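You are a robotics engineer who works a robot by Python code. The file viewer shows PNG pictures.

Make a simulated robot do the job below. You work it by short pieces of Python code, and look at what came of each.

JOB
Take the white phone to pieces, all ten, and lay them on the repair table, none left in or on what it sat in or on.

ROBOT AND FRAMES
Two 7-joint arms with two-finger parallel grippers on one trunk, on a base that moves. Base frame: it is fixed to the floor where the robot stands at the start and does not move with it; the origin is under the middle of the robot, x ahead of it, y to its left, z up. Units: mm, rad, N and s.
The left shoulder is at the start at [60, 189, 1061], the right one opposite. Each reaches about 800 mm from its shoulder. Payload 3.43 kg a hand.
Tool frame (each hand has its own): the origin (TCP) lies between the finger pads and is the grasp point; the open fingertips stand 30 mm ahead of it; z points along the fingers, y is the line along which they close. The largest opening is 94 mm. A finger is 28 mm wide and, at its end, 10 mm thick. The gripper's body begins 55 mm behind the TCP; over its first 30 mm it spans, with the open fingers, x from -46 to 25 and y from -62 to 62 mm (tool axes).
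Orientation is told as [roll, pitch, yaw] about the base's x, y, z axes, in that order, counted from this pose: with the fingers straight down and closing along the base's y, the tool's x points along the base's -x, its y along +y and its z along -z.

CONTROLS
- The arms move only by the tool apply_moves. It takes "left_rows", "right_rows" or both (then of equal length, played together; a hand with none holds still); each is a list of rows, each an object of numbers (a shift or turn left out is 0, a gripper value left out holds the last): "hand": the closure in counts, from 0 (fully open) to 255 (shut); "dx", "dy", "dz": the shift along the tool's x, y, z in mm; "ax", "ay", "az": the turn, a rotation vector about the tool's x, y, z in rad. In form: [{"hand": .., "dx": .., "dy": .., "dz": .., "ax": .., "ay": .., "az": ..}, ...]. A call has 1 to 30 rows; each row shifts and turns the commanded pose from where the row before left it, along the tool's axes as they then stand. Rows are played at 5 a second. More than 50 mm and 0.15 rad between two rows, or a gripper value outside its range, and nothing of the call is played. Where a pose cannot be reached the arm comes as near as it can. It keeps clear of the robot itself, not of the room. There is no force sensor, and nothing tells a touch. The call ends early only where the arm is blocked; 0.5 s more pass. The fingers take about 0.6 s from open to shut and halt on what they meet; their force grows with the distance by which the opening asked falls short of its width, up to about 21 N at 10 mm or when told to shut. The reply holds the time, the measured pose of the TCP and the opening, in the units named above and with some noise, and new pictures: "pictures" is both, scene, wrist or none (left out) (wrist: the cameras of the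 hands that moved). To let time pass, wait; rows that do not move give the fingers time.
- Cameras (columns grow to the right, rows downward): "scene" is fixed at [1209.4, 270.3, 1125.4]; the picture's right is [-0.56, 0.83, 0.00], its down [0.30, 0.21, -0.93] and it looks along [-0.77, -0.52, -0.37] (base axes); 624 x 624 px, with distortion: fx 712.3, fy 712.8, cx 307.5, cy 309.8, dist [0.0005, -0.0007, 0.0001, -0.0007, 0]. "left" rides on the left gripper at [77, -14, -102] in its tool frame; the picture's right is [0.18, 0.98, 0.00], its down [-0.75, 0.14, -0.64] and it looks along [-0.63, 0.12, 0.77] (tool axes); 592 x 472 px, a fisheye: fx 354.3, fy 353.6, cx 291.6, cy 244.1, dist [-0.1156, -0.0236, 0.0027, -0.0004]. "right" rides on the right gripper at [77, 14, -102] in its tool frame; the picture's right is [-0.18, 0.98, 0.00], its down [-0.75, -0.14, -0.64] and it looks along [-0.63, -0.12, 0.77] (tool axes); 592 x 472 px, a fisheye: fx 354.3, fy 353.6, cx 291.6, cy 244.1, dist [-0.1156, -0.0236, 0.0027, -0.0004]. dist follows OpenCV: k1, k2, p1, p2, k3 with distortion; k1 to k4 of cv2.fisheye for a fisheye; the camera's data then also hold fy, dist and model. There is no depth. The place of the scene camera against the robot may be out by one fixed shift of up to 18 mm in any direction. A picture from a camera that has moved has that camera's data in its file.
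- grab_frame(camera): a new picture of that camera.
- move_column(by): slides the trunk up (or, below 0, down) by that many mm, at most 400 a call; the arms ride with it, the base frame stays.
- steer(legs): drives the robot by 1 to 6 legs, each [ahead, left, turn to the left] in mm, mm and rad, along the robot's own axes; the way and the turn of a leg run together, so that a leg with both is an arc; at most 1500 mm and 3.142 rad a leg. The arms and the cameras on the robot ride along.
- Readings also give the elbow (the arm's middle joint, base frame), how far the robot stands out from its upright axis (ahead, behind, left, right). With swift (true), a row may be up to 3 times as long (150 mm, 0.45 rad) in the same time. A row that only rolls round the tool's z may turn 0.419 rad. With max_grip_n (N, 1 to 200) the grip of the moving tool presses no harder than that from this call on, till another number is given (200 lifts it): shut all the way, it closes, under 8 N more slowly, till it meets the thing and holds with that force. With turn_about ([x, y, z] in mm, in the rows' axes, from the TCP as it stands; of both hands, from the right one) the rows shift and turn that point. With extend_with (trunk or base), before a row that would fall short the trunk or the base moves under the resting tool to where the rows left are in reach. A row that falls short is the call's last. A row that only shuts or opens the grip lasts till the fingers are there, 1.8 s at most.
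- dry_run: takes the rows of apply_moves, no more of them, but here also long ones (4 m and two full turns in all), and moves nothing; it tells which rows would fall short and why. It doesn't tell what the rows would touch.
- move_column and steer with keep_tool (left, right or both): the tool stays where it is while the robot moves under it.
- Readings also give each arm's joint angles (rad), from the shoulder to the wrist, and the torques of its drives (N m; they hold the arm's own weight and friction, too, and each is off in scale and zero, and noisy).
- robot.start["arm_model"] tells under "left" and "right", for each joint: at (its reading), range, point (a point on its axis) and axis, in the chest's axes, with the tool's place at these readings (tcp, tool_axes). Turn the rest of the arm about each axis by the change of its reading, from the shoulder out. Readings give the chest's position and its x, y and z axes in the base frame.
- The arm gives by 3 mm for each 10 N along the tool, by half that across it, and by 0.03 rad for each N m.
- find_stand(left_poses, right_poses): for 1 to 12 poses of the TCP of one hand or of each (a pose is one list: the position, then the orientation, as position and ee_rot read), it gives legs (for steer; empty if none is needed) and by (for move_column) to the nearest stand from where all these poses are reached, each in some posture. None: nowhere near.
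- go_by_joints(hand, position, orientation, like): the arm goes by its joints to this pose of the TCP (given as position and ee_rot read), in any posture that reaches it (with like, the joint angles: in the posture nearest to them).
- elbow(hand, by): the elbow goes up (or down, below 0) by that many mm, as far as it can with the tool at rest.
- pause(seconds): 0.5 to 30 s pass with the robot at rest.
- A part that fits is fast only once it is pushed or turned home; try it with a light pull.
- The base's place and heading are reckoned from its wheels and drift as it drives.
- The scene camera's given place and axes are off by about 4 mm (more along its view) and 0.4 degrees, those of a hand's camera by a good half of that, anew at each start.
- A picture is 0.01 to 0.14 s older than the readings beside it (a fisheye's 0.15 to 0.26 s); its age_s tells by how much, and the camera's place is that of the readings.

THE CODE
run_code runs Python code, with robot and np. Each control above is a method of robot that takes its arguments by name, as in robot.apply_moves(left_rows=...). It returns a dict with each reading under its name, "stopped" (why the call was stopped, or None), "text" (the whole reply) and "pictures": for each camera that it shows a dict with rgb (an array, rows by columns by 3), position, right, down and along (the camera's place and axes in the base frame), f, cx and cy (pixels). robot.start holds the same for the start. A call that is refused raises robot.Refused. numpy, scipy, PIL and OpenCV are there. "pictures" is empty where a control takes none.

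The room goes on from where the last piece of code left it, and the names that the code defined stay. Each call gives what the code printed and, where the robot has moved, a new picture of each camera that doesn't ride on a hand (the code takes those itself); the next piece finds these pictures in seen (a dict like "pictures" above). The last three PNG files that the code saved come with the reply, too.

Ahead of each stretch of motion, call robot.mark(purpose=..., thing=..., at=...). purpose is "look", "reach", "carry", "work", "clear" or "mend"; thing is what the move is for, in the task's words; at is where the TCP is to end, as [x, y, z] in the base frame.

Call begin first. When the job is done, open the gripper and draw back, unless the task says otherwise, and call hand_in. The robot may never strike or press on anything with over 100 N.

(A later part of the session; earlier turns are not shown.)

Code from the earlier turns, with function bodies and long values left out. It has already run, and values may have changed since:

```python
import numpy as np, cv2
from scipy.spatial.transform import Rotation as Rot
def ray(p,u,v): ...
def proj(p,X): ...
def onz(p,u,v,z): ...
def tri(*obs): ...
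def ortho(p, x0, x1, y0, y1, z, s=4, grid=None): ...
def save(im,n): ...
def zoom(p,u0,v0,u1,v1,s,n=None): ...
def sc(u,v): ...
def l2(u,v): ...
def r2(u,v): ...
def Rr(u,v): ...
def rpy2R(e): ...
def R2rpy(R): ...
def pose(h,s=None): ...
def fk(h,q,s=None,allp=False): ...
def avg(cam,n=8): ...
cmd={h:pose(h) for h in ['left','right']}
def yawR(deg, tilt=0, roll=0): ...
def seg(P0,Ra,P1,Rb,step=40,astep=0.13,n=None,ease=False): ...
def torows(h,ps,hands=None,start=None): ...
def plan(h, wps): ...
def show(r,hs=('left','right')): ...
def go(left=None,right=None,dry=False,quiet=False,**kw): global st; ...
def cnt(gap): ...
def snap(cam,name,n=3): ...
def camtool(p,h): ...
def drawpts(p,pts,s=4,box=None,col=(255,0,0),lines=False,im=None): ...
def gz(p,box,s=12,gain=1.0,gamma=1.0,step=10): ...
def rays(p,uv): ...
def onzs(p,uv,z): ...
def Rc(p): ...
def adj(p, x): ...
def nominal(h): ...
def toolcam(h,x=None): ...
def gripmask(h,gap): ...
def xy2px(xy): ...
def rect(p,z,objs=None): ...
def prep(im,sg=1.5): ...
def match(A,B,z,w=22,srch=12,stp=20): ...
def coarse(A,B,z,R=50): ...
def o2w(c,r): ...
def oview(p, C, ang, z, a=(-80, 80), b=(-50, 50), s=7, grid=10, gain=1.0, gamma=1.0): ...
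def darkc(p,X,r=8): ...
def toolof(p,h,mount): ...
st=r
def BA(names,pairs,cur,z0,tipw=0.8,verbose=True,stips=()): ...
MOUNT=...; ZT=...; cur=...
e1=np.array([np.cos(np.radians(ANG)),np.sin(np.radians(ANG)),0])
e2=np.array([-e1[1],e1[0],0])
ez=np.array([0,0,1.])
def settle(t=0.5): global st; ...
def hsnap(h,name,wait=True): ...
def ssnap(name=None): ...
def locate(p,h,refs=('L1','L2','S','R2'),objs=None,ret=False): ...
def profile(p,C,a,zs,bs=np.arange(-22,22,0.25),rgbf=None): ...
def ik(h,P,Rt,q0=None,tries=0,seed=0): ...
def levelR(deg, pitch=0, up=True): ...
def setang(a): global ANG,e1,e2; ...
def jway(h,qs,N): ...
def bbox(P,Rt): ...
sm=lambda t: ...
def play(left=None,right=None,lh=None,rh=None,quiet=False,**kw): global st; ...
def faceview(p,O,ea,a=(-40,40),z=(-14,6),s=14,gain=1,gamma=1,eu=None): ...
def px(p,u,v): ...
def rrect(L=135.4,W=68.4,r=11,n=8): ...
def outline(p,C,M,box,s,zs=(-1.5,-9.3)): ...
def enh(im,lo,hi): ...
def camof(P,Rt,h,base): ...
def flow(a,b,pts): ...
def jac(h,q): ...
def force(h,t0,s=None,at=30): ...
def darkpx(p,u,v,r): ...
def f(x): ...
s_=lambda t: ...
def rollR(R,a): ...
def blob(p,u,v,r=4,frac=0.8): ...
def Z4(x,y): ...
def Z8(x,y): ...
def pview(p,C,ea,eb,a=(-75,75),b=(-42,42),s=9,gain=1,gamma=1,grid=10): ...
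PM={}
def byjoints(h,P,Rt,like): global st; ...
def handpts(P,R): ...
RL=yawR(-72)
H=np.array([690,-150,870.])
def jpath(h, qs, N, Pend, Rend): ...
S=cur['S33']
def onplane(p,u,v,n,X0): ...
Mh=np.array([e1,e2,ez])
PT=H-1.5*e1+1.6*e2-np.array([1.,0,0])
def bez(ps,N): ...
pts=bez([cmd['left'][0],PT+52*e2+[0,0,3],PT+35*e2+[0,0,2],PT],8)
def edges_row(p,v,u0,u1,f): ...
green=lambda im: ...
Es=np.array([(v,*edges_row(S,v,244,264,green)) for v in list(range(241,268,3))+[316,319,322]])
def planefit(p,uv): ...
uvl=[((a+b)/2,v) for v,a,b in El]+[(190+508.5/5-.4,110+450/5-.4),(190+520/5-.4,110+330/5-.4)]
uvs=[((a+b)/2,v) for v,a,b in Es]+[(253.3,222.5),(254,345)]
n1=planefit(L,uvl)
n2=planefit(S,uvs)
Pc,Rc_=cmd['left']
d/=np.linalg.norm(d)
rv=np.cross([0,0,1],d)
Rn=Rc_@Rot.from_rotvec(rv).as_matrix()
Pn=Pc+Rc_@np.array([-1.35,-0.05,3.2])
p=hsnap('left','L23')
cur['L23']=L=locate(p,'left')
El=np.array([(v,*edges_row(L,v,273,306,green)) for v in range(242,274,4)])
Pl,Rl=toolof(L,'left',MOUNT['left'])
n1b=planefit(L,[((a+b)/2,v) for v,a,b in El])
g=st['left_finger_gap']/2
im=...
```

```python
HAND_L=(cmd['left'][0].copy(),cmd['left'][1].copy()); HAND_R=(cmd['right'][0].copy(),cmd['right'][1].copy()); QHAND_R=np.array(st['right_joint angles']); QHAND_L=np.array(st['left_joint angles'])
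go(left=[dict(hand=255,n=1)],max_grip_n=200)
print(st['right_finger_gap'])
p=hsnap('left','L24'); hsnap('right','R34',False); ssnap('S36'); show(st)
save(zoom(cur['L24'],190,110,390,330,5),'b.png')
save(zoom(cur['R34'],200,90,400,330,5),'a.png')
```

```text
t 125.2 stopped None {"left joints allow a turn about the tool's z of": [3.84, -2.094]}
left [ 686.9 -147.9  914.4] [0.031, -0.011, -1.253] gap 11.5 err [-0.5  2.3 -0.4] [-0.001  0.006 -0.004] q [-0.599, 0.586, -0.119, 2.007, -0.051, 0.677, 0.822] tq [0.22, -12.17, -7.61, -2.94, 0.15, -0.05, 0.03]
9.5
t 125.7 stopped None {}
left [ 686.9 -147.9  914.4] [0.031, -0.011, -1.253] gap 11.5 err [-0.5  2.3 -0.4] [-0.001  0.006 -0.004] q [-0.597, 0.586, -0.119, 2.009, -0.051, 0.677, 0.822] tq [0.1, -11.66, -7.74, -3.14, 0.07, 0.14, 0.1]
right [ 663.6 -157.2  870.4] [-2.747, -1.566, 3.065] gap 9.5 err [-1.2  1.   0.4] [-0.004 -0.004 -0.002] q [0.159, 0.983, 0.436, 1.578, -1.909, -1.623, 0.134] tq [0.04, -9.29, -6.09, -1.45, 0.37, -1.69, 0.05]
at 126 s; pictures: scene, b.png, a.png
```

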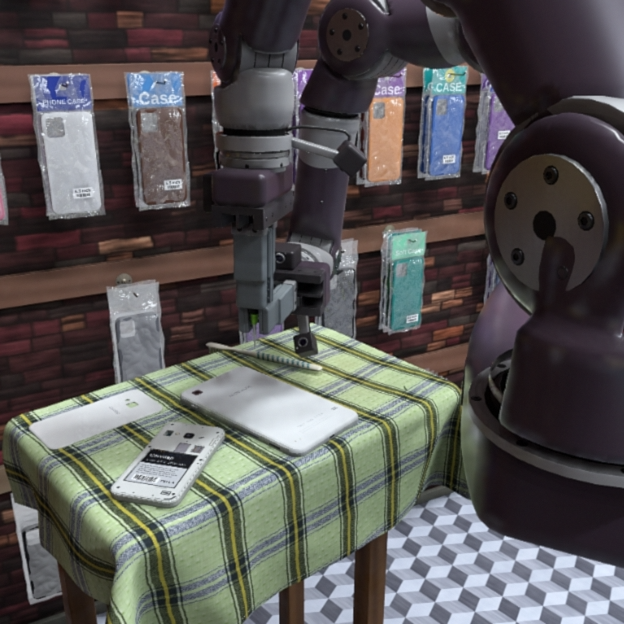

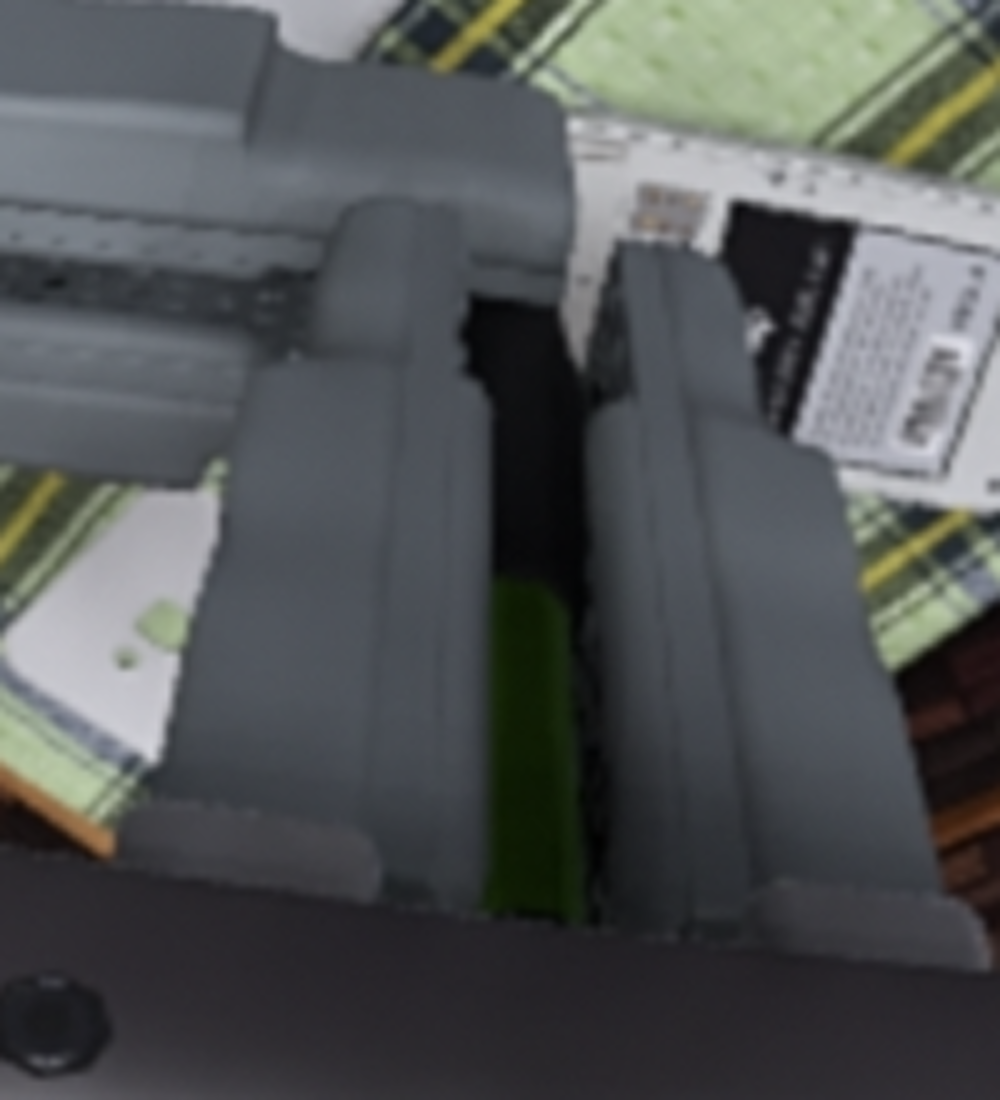

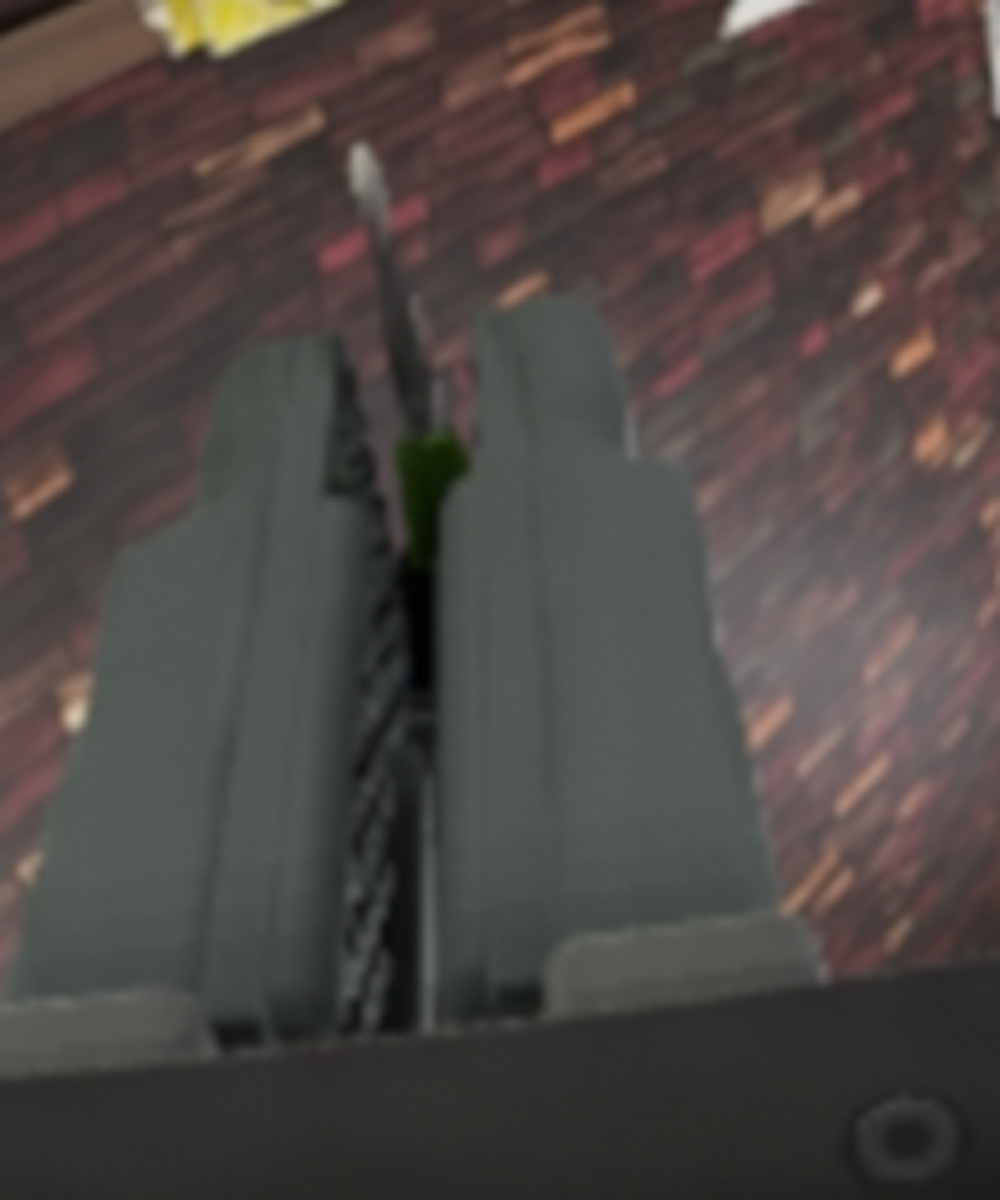

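```python
ZS=ZT+8.8
C0=np.array([769,-196.5,ZS])
ims=[oview(cur[n],C0,18,ZS,(-75,75),(-42,42),8,10,1.0,1.2) for n in('L20','S36')]
for im in ims:
    for k,(a,b) in PM.items(): cv2.circle(im,(int((a+75)*8),int((42-b)*8)),22,(0,160,255),1)
save(np.vstack(ims),'a.png')
```

```text
at 126 s; pictures: a.png
```

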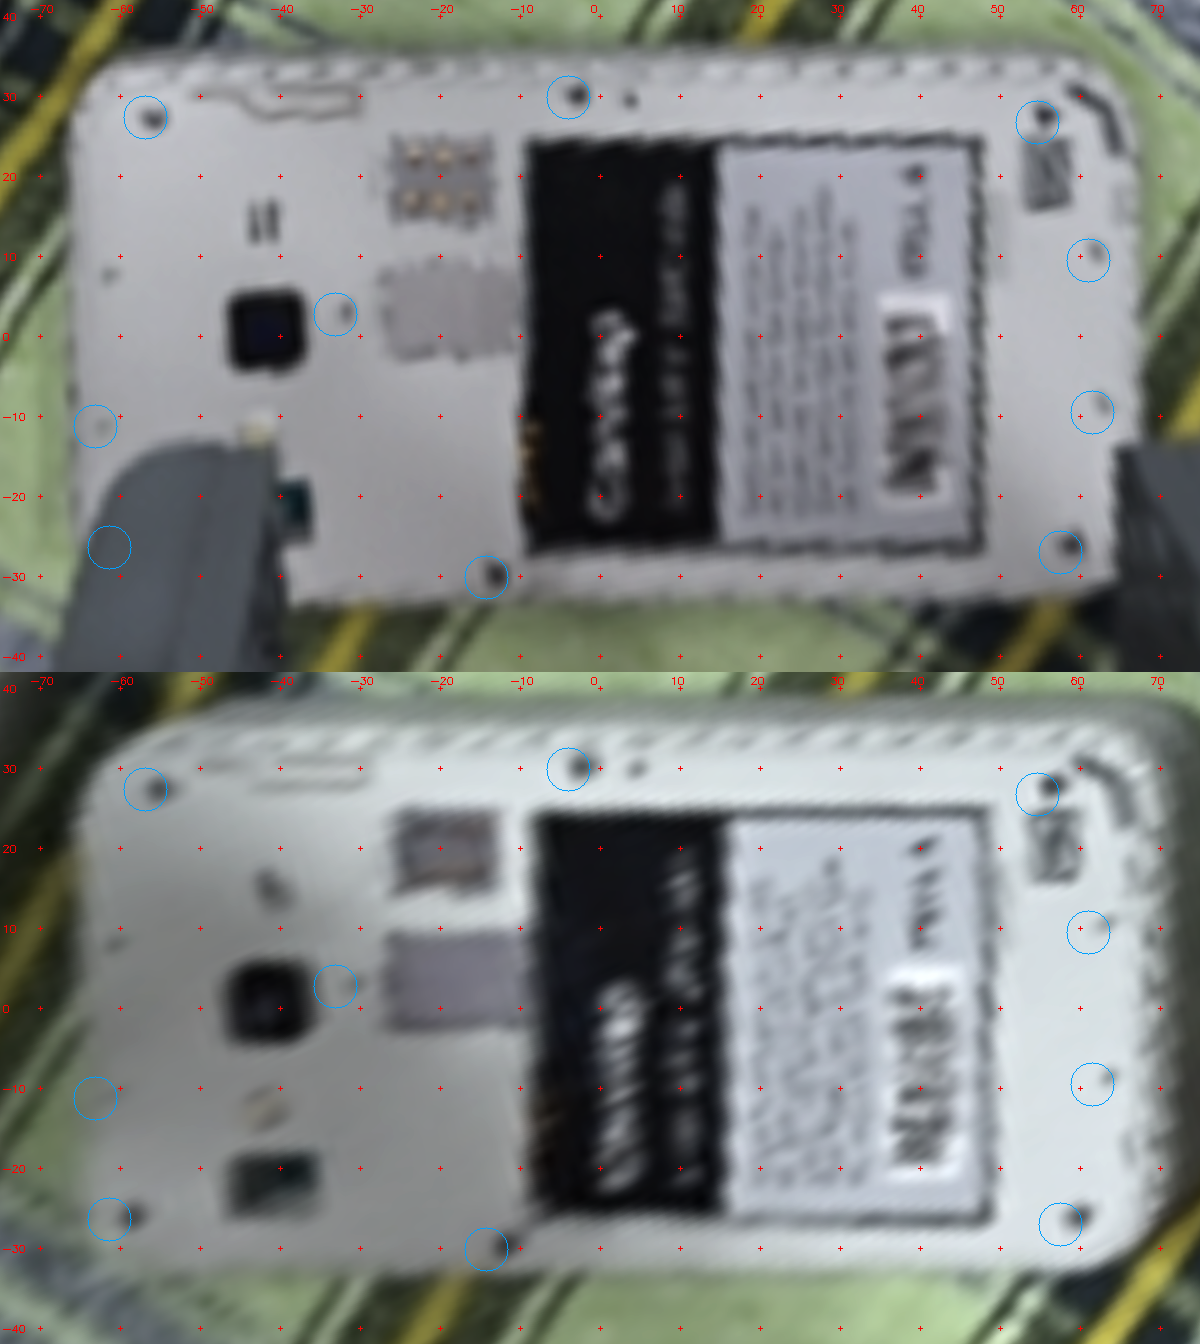

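```python
def fitphone(p,C,ang,keys,z=None,r=4):
    z=ZS if z is None else z
    ea=np.array([np.cos(np.radians(ang)),np.sin(np.radians(ang)),0]); eb=np.array([-ea[1],ea[0],0]); out={}
    for k in keys:
        X=np.array([C[0],C[1],z])+PM[k][0]*ea+PM[k][1]*eb; u,v=proj(p,X); u,v=blob(p,u,v,r); out[k]=onz(p,u,v,z)
    return out
C1=C0+1.1*e1+0.35*e2
W=fitphone(cur['L20'],C1,18.4,['s1','s2','s3','s4','s5'])
def rigid(W):
    A=np.array([PM[k] for k in W]); B=np.array([W[k][:2] for k in W]); a,b=A-A.mean(0),B-B.mean(0)
    th=np.arctan2((a[:,0]*b[:,1]-a[:,1]*b[:,0]).sum(),(a*b).sum()); Rr=np.array([[np.cos(th),-np.sin(th)],[np.sin(th),np.cos(th)]])
    c=B.mean(0)-Rr@A.mean(0); return c,np.degrees(th),(B-A@Rr.T-c).round(2)
c,ang,res=rigid(W); print(c,ang,res)
def screws(c,ang):
    ea=np.array([np.cos(np.radians(ang)),np.sin(np.radians(ang)),0]); eb=np.array([-ea[1],ea[0],0])
    return {k:np.array([c[0],c[1],ZS])+PM[k][0]*ea+PM[k][1]*eb for k in PM if k[0]=='s'}
SW=screws(c,ang); PHC2=c; PHA2=ang
print({k:v.round(1) for k,v in SW.items()})
Ws=fitphone(cur['S36'],C1+0.8*e1,18.4,list(SW),r=3); print(rigid(Ws))
# clearance model of the two hands
def cloud(h,P,R,gap,driver=False):
    pts=[[x,y,z] for x in np.linspace(-46,25,6) for y in np.linspace(-62,62,9) for z in np.linspace(-55,-130,6)]
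    pts+=[[x,s*(gap/2+t),z] for x in(-14,0,14) for s in(-1,1) for t in(0,10) for z in np.linspace(30,-55,12)]+[[x,s*(gap/2+17),z] for x in(-14,0,14) for s in(-1,1) for z in np.linspace(5,-55,8)]
    pts+=[[45*np.cos(a),45*np.sin(a),z] for a in np.linspace(0,6.28,13) for z in np.linspace(-130,-240,7)]
    tc=toolcam(h,MOUNT[h])
    pts+=[tc['position']+a*tc['right']+b*tc['down']+c*tc['along'] for a in(-14,14) for b in(-14,14) for c in(0,-14,-28)]
    if driver: pts+=[[0,0,z] for z in np.linspace(30,79,10)]
    return np.array(pts)@R.T+P
from scipy.spatial import cKDTree
def clear(PL,RL_,gl,PR,RR,gr): return cKDTree(cloud('left',PL,RL_,gl,True)).query(cloud('right',PR,RR,gr))[0].min()
RS=levelR(0,45,up=False); TS=np.array([622,-182,770.]); PS=TS-30*RS[:,2]
print(ik('right',PS,RS), cloud('right',PS,RS,80)[:,2].min())
for k in('s5','s6'):
    print(k,min(clear(SW[k]+[0,0,79],yawR(y),11.5,PS,RS,80) for y in range(0,360,15)))
from scipy.spatial.transform import Slerp
def rway(R0,R1,ts): return list(Slerp([0,1],Rot.from_matrix([R0,R1]))(np.clip(ts,0,1)).as_matrix())
N=12
tip0=cmd['right'][0]+30*cmd['right'][1][:,2]
tp=bez([tip0,tip0-45*e1+[0,0,-3],TS+[-5,12,55],TS],N); ts=np.clip((np.arange(1,N+1)-1.5)/(N-1.5),0,1); ts=0.5*ts+0.5*(3*ts**2-2*ts**3)
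Rs=rway(cmd['right'][1],RS,ts); wayR=[(t-30*R[:,2],R) for t,R in zip(tp,Rs)]
PL1=SW['s5']+[0,0,79+6]
lp=[cmd['left'][0]]*2+bez([cmd['left'][0],cmd['left'][0]+25*e1,PL1+[5,0,45],PL1],N-2)
tl=np.clip((np.arange(1,N+1)-2)/(N-2),0,1); Rl_=rway(cmd['left'][1],RL,tl)
wayL=list(zip(lp,Rl_)); gr=list(np.linspace(30,80,N))
for (a,b),(c_,d),g in zip(wayL,wayR,gr): print(a.round(),c_.round(),'clear',round(clear(a,b,11.5,c_,d,g),1),'minz',cloud('right',c_,d,g)[:,2].min().round())
print(robot.dry_run(left_rows=torows('left',wayL),right_rows=torows('right',wayR))['text'])
```

```text
[ 770.26128671 -196.45131102] 18.1017746419432 [[ 0.17 -0.78]
 [-0.07  0.74]
 [-0.23  0.76]
 [ 0.27 -0.97]
 [-0.13  0.24]]
{'s1': array([ 814. , -154. ,  738.5]), 's2': array([ 833.3, -204.2,  738.5]), 's3': array([ 757.2, -169.3,  738.5]), 's4': array([ 766.1, -229.6,  738.5]), 's5': array([ 707.8, -188.2,  738.5]), 's6': array([ 720.1, -240.6,  738.5])}
(array([ 770.34851423, -196.20007034]), np.float64(18.397642356093098), array([[ 0.82,  0.89],
       [ 0.54,  0.88],
       [ 0.44,  1.06],
       [-0.07, -1.45],
       [ 0.48,  0.63],
       [-2.2 , -2.01]]))
(np.float64(4.036518675681317e-05), array([ 0.20322768,  0.68820562,  0.52059153,  1.80994215, -1.76064915,
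       -0.80144895,  0.16936787])) 760.1005050633883
s5 37.955701609302835
s6 50.117775447252114
[ 687. -150.  915.] [ 659. -160.  869.] clear 1.4 minz 765.0
[ 687. -150.  915.] [ 651. -162.  868.] clear 4.2 minz 767.0
[ 691. -149.  914.] [ 641. -165.  866.] clear 10.1 minz 771.0
[ 696. -150.  912.] [ 631. -167.  863.] clear 24.0 minz 777.0
[ 701. -153.  907.] [ 621. -169.  857.] clear 38.2 minz 782.0
[ 706. -159.  898.] [ 612. -172.  849.] clear 50.7 minz 786.0
[ 708. -166.  886.] [ 605. -174.  839.] clear 60.1 minz 790.0
[ 710. -174.  872.] [ 601. -176.  828.] clear 65.1 minz 793.0
[ 710. -181.  857.] [ 598. -178.  817.] clear 67.5 minz 788.0
[ 709. -186.  843.] [ 598. -179.  807.] clear 61.8 minz 776.0
[ 709. -188.  831.] [ 599. -181.  798.] clear 54.8 minz 767.0
[ 708. -188.  824.] [ 601. -182.  791.] clear 49.3 minz 760.0
every row is in reach
at 126 s; pictures: scene
```

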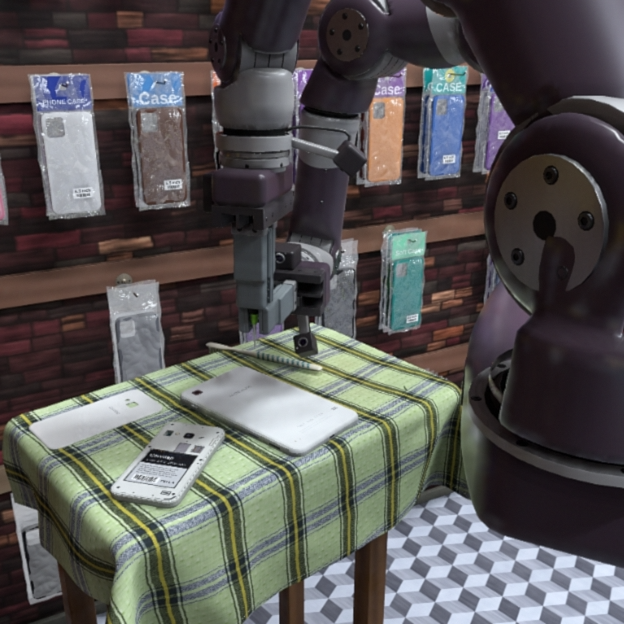

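```python
N=14
tip0=cmd['right'][0]+30*cmd['right'][1][:,2]
t1=tip0+[0,0,-2.5]
tp=[t1]+bez([t1,t1-45*e1+[0,0,-3],TS+[-5,12,55],TS],N-1); ts=np.clip((np.arange(1,N+1)-2.5)/(N-2.5),0,1); ts=0.5*ts+0.5*(3*ts**2-2*ts**3)
Rs=rway(cmd['right'][1],RS,ts); wayR=[(t-30*R[:,2],R) for t,R in zip(tp,Rs)]
lp=[cmd['left'][0]]*3+bez([cmd['left'][0],cmd['left'][0]+25*e1,PL1+[5,0,45],PL1],N-3)
tl=np.clip((np.arange(1,N+1)-3)/(N-3),0,1); Rl_=rway(cmd['left'][1],yawR(-162),tl)
wayL=list(zip(lp,Rl_)); gr=[24]+list(np.linspace(28,80,N-1))
print([round(clear(a,b,11.5,c_,d,g),1) for (a,b),(c_,d),g in zip(wayL,wayR,gr)])
d=robot.dry_run(left_rows=torows('left',wayL),right_rows=torows('right',wayR))['text']; print(d)
assert d.startswith('every')
robot.mark(purpose='carry',thing='screwdriver to the first screw',at=[float(x) for x in PL1])
play(left=wayL,right=wayR,rh=[cnt(g) for g in gr])
p=hsnap('left','L25'); q=hsnap('right','R35',False); ssnap('S37'); cur['L25']=locate(p,'left'); cur['R35']=locate(q,'right')
save(zoom(cur['L25'],0,0,592,472,2),'a.png')
save(zoom(cur['R35'],0,0,592,472,2),'b.png')
```

```text
[np.float64(3.9), np.float64(3.2), np.float64(4.9), np.float64(9.2), np.float64(20.7), np.float64(32.5), np.float64(43.0), np.float64(51.4), np.float64(57.5), np.float64(61.7), np.float64(59.2), np.float64(55.3), np.float64(52.9), np.float64(53.4)]
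every row is in reach
t 129.0 stopped None {"left joints allow a turn about the tool's z of": [2.094, -3.84], "right joints allow a turn about the tool's z of": [2.793, -3.665]}
left [ 708.  -187.5  825.6] [0.003, 0.004, -2.827] gap 11.1 err [0.2 0.7 2.1] [-0.003  0.004 -0.   ] q [-0.496, 0.803, -0.016, 1.862, -0.009, 0.492, -0.887] tq [-0.01, -13.18, -8.3, -2.86, 0.0, 0.05, 0.08]
right [ 600.5 -182.3  793.2] [-0.005, -0.79, 0.004] gap 79.9 err [-0.3 -0.3  2. ] [ 0.002 -0.005 -0.003] q [0.201, 0.679, 0.527, 1.812, -1.752, -0.803, 0.164] tq [0.07, -8.37, -5.84, -1.23, 0.24, -1.07, 0.04]
located 32 res 0.1 corr [0.2 0.  1.2] TCP [ 707.42 -187.73  822.53] -cmd [-0.33  0.43 -1.01] [ 0.0007 -0.0041  0.0026]
located 11 res 0.1 corr [-0.6 -1.6 -0.6] TCP [ 600.08 -181.67  791.73] -cmd [-0.7   0.33  0.52] [-0.0015 -0.006   0.0038]
at 129 s; pictures: scene, a.png, b.png
```

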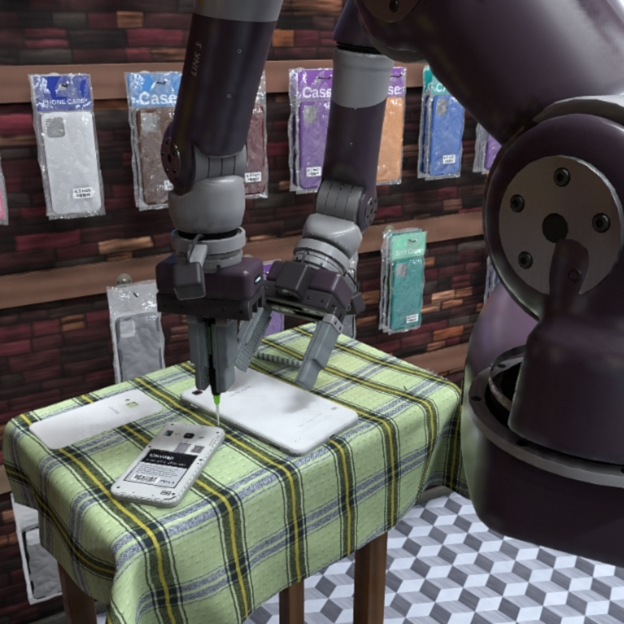

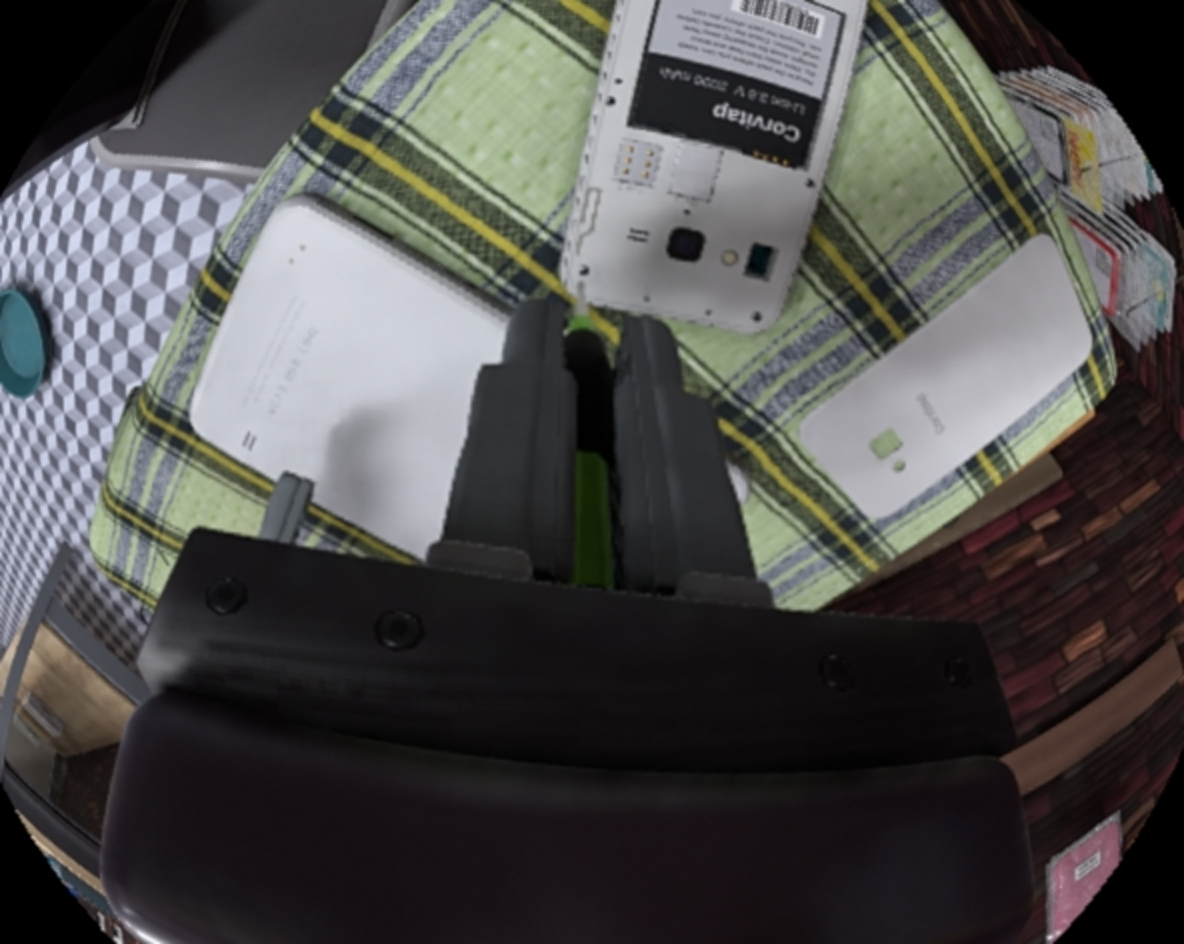

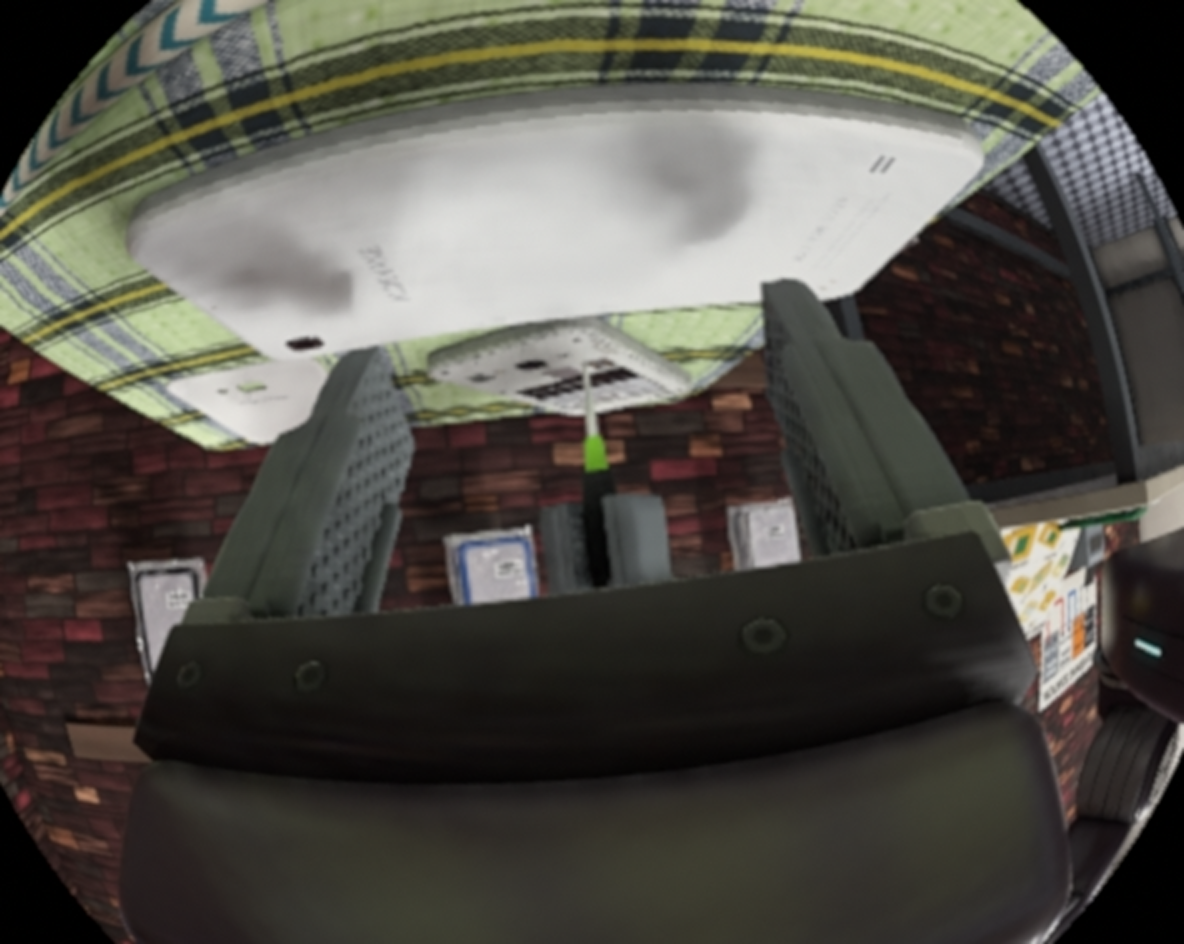

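```python
def hq(h,name,n=6):
    p=dict(cur[name]); p['rgb']=avg(h,n)['rgb']; cur[name]=p; return p
hq('left','L25'); hq('right','R35'); hq('scene','S37')
save(gz(cur['L25'],(272,118,318,178),18,1.1,1,5),'a.png')
save(gz(cur['R35'],(270,155,320,240),13,1.1,1,5),'b.png')
save(gz(cur['S37'],(198,388,238,442),20,1.1,1,5),'c.png')
for n in('L25','R35','S37'):
    Pl,Rl=toolof(cur['L25'],'left',MOUNT['left']); print(n,'screw',proj(cur[n],SW['s5']).round(1),'tip',proj(cur[n],Pl+Rl@[0,0,79]).round(1))
```

```text
L25 screw [292.4 135.8] tip [291.6 138.7]
R35 screw [289.2 170.1] tip [290.9 176.8]
S37 screw [217.  431.7] tip [217.1 427.7]
at 129 s; pictures: a.png, b.png, c.png
```

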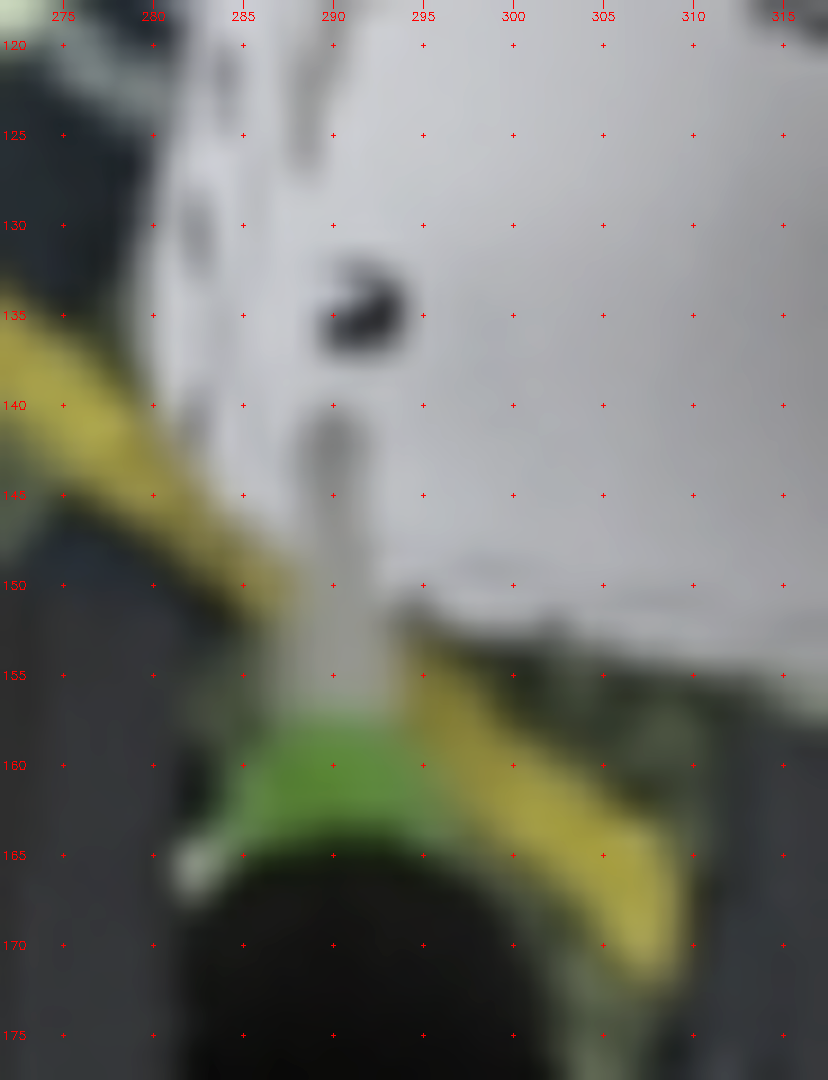

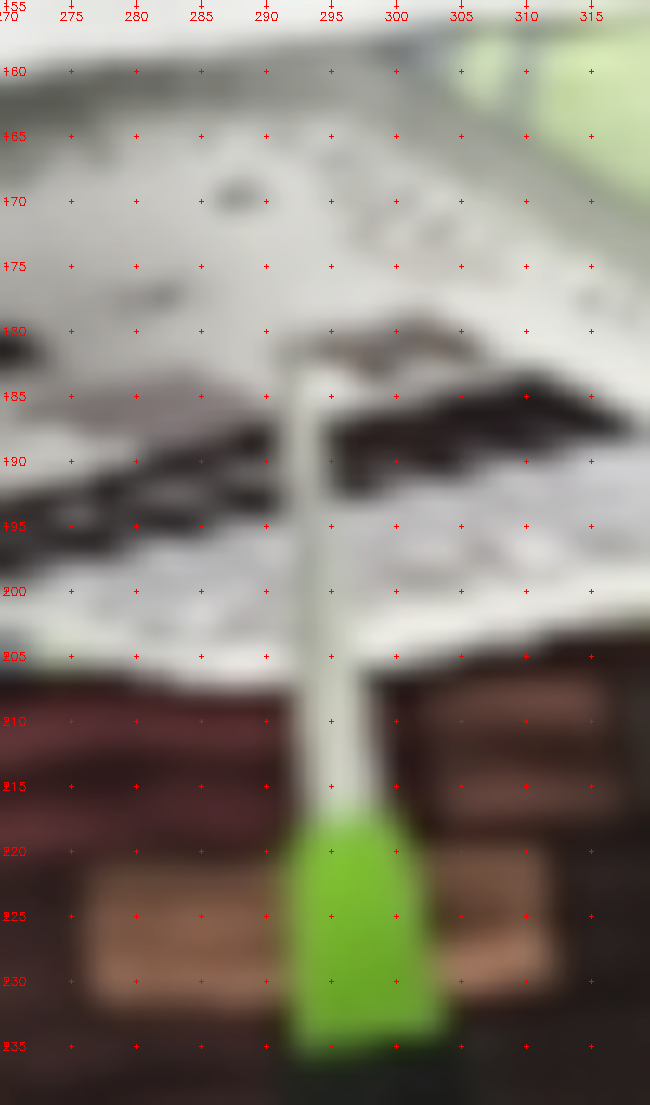

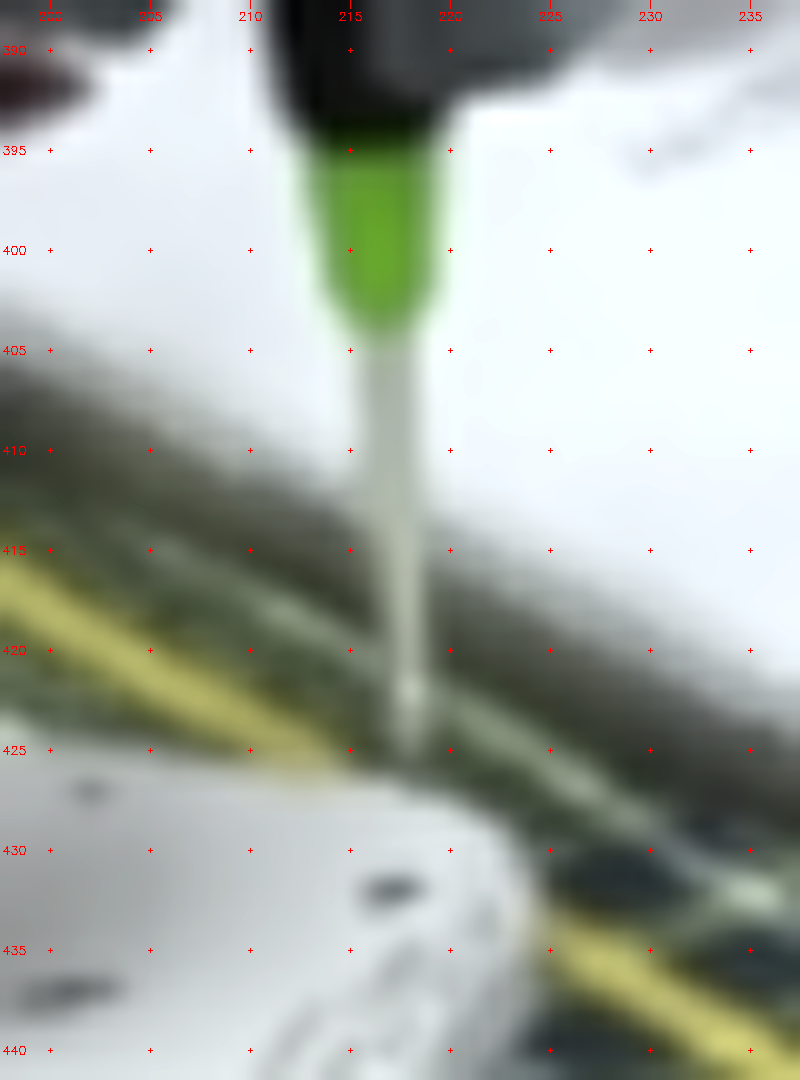

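```python
def spin(a,n=None,dz=None,**kw):
    # pure roll of the left tool about its z by a (positive = clockwise from above)
    n=n or int(np.ceil(abs(a)/0.415)); P,R=cmd['left']
    way=[(P+np.array([0,0,0 if dz is None else dz*(i+1)/n]),rollR(R,a*(i+1)/n)) for i in range(n)]
    return play(left=way,**kw)
def look(tag,n=5,loc=True):
    settle()
    for h,k in(('left','L'),('right','R')):
        p=hsnap(h,k+tag,False); hq(h,k+tag,n)
    cur['R'+tag]=dict(cur['R35'],rgb=cur['R'+tag]['rgb']) if np.allclose(cmd['right'][0],PS) else cur['R'+tag]
    ssnap('S'+tag); hq('scene','S'+tag,n)
    if loc: cur['L'+tag]=locate(cur['L'+tag],'left',refs=('L1','L2','S','R2','L20','L21'))
robot.mark(purpose='reach',thing='screw (wrist wound back for unscrewing)',at=[float(x) for x in PL1])
spin(np.pi/2)
look('a1')
save(gz(cur['La1'],(272,118,318,178),18,1.1,1,5),'a.png')
save(gz(cur['Ra1'],(270,155,320,240),13,1.1,1,5),'b.png')
save(gz(cur['Sa1'],(198,388,238,442),20,1.1,1,5),'c.png')
```

```text
t 130.7 stopped None {"left joints allow a turn about the tool's z of": [0.524, -5.411]}
left [ 707.1 -189.6  824.2] [0.0, -0.004, 1.888] gap 11.1 err [-0.7 -1.4  0.7] [-0.    -0.004 -0.003] q [-0.494, 0.787, 0.023, 1.831, 0.003, 0.501, -2.466] tq [0.66, -13.38, -8.6, -2.9, 0.08, 0.03, 0.11]
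located 124 res 0.1 corr [ 1.  -0.2  0.6] TCP [ 706.66 -188.74  823.61] -cmd [-1.09 -0.58  0.06] [0.0017 0.0048 0.005 ]
at 131 s; pictures: scene, a.png, b.png, c.png
```

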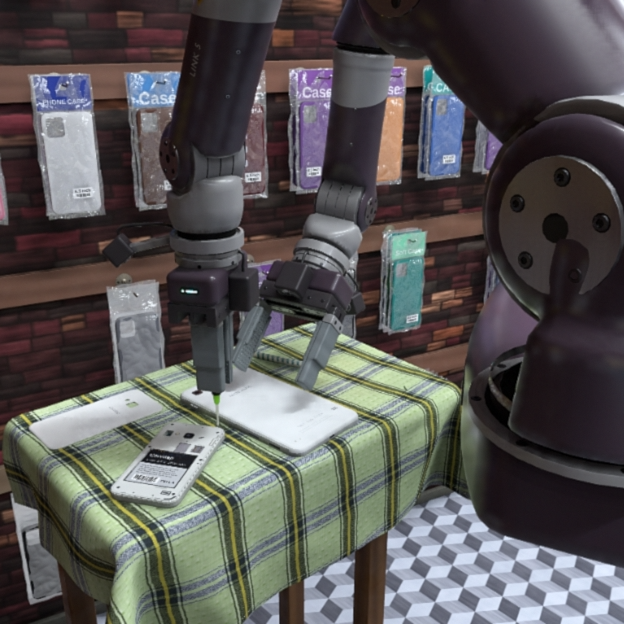

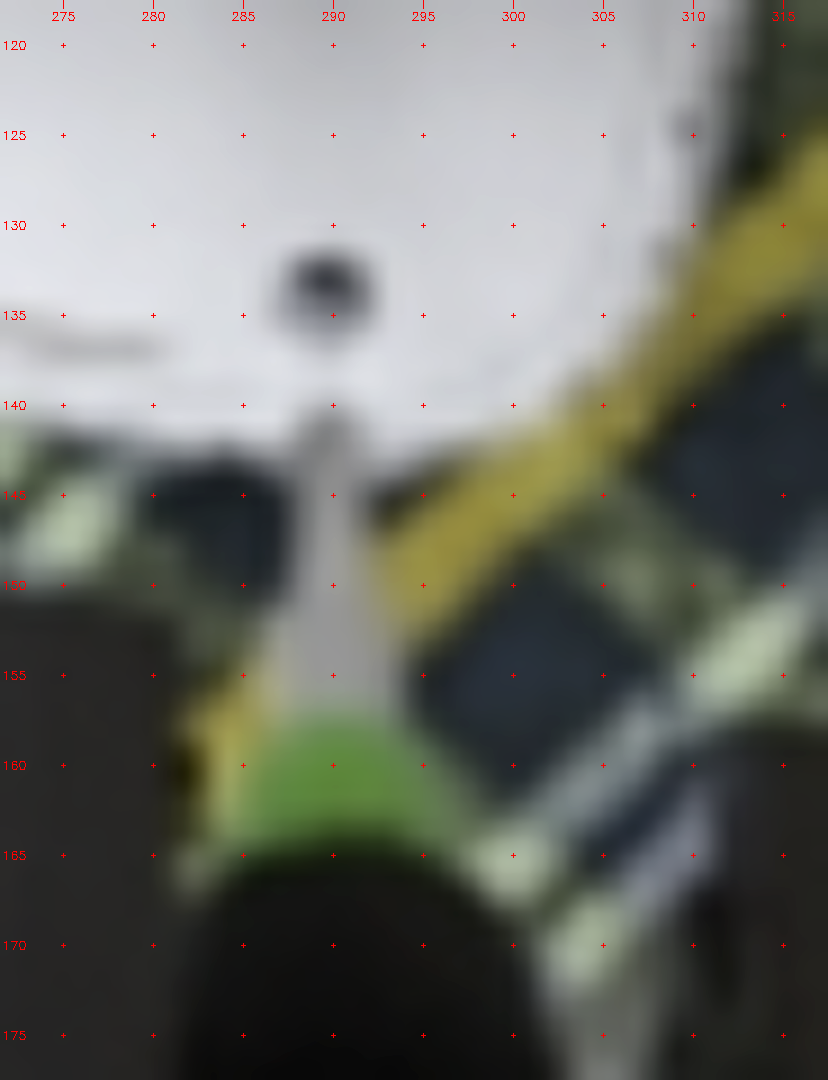

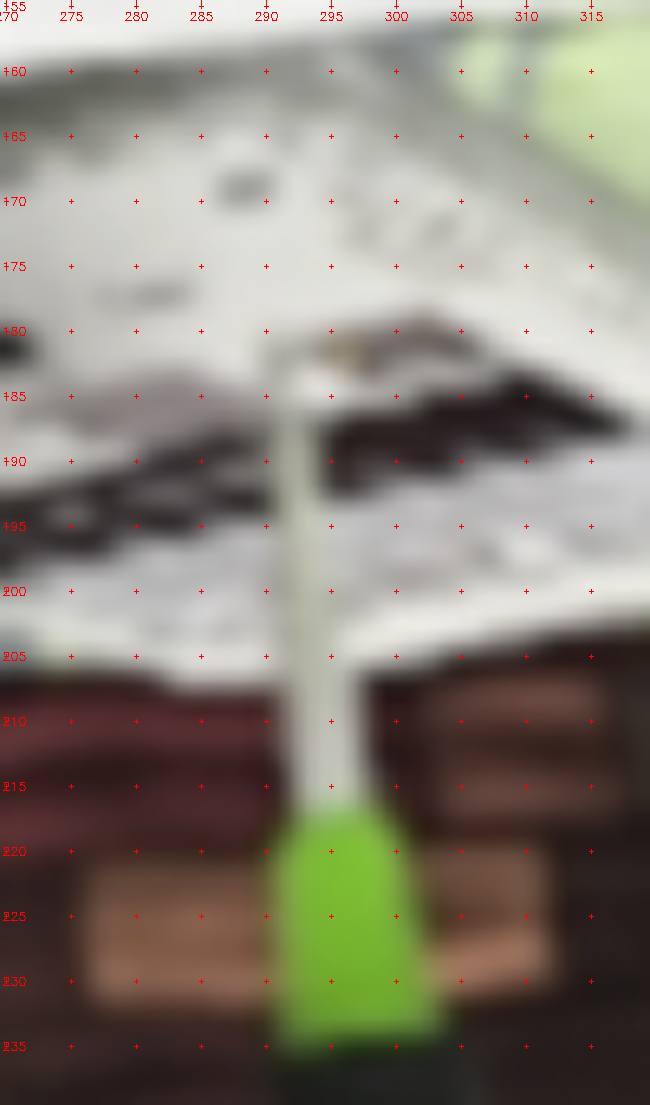

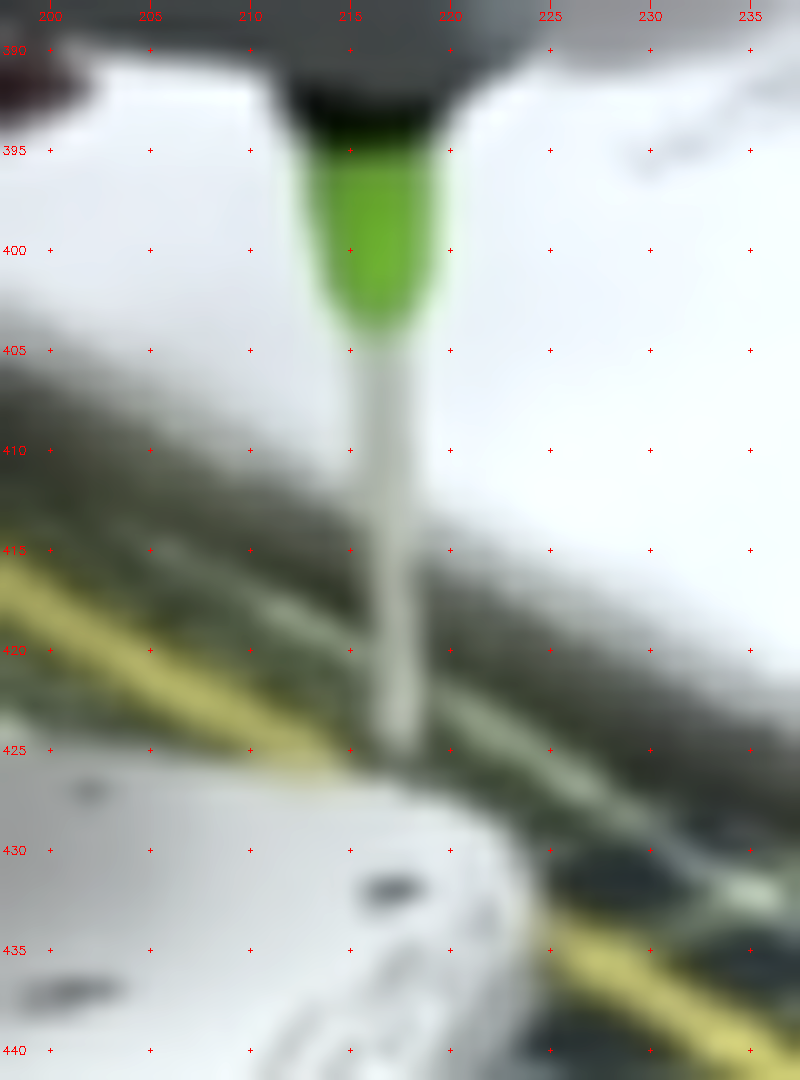

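```python
def Jp(p,X):
    return np.array([(proj(p,X+d)-proj(p,X-d))/2 for d in np.eye(3)]).T
def rel(obs,X):
    A=np.vstack([Jp(p,X+[0,0,3])*np.array(w)[:,None] for p,t,s,w in obs]); b=np.concatenate([(np.array(t)-s)*w for p,t,s,w in obs])
    x=np.linalg.lstsq(A,b,rcond=None)[0]; return x.round(2),(A@x-b).round(2)
X=SW['s5']
dA=rel([(cur['L25'],(289.9,140.8),(291.3,134.6),(1,.7)),(cur['R35'],(292.2,179),(288.0,169.5),(1,.4)),(cur['S37'],(218.0,426),(217.2,432),(1,.6))],X); print(dA)
dB=rel([(cur['La1'],(289.9,140.8),(289.6,134.1),(1,.7)),(cur['R35'],(291.3,179),(288.0,169.5),(1,.4)),(cur['S37'],(217.4,426),(217.2,432),(1,.6))],X); print(dB)
print(tri((cur['L25'],291.3,134.6),(cur['La1'],289.6,134.1),(cur['S37'],217.2,432),(cur['R35'],288,169.5)))
for n,d in(('L25',dA),('La1',dB)):
    Pl,Rl=toolof(cur[n],'left',MOUNT['left']); Xs=onz(cur[n],*( (291.3,134.6) if n=='L25' else (289.6,134.1)),ZS); print(n,Xs.round(2),'tip in tool',(Rl.T@(Xs+d[0]-Pl)).round(2))
tc=toolcam('left',MOUNT['left'])
for z in(77,78,79,80): print(z,onplane(tc,289.9,140.8,ez,np.array([0,0,z])).round(2))
save(zoom(cur['La1'],0,0,592,472,2),'a.png')
```

```text
(array([-0.33,  1.2 ,  8.33]), array([-0.74, -0.81, -0.98,  0.62, -0.07, -0.44]))
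(array([-0.59,  1.04,  7.43]), array([-0.32,  0.07, -0.53,  0.1 ,  0.61, -0.08]))
(array([ 707.5, -188.2,  737.9]), array([0.9, 0.2, 0.1, 0.8]))
L25 [ 708.15 -187.25  738.54] tip in tool [ 0.59 -1.52 75.66]
La1 [ 707.46 -188.42  738.54] tip in tool [-0.99 -0.94 77.63]
77 [-0.59 -0.84 77.  ]
78 [-1.02 -0.77 78.  ]
79 [-1.44 -0.7  79.  ]
80 [-1.86 -0.63 80.  ]
at 131 s; pictures: a.png
```

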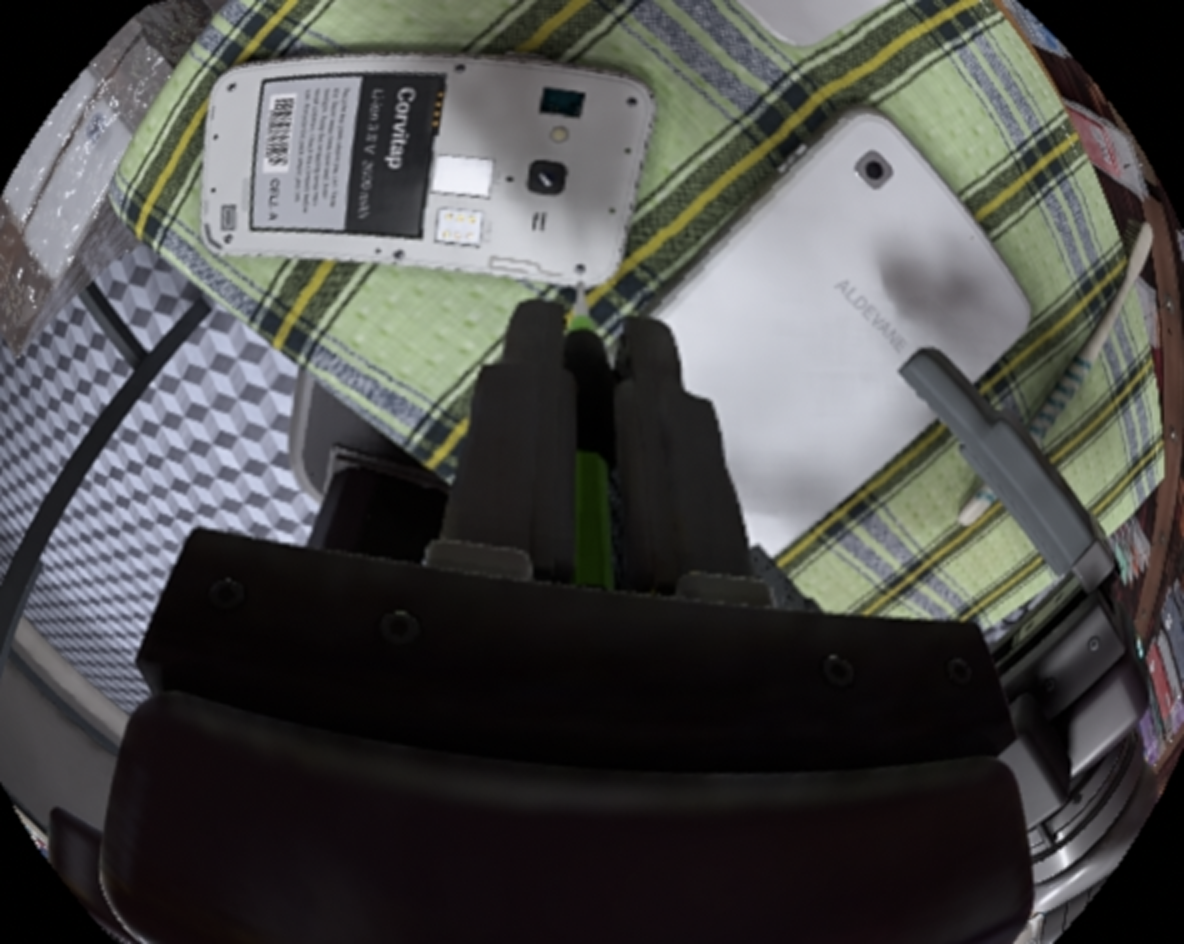

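```python
P,R=cmd['left']
go(left=[dict(P=P+[0.6,-1.0,-5.9],R=rollR(R,0.44),n=3)])
look('a2')
def views(tag,k=None,X=None):
    X=SW[k] if X is None else X; ims=[]
    for c,hw,s in(('L',14,18),('R',14,18),('S',14,18)):
        p=cur[c+tag]; u,v=np.round(proj(p,X)).astype(int)
        ims.append(gz(p,(u-hw,v-hw-(8 if c=='S' else 0),u+hw,v+hw+(8 if c!='S' else 0)),s,1.15,1,5))
    save(np.hstack(ims),'v.png')
views('a2','s5'); tqF=np.array(st['left_joint torques'])
```

```text
t 132.1 stopped None {"left joints allow a turn about the tool's z of": [0.0, -5.934]}
left [ 706.8 -188.2  818.5] [-0.002, -0.001, 1.441] gap 11.1 err [-1.6  1.   0.9] [ 0.002 -0.001  0.004] q [-0.496, 0.796, 0.04, 1.82, -0.003, 0.485, -2.906] tq [0.7, -13.42, -8.28, -2.88, 0.06, 0.06, 0.09]
located 190 res 0.04 corr [0.9 1.8 0.5] TCP [ 706.69 -188.83  817.34] -cmd [-1.66  0.34 -0.3 ] [ 0.0012 -0.0005 -0.0017]
at 133 s; pictures: scene, v.png
```

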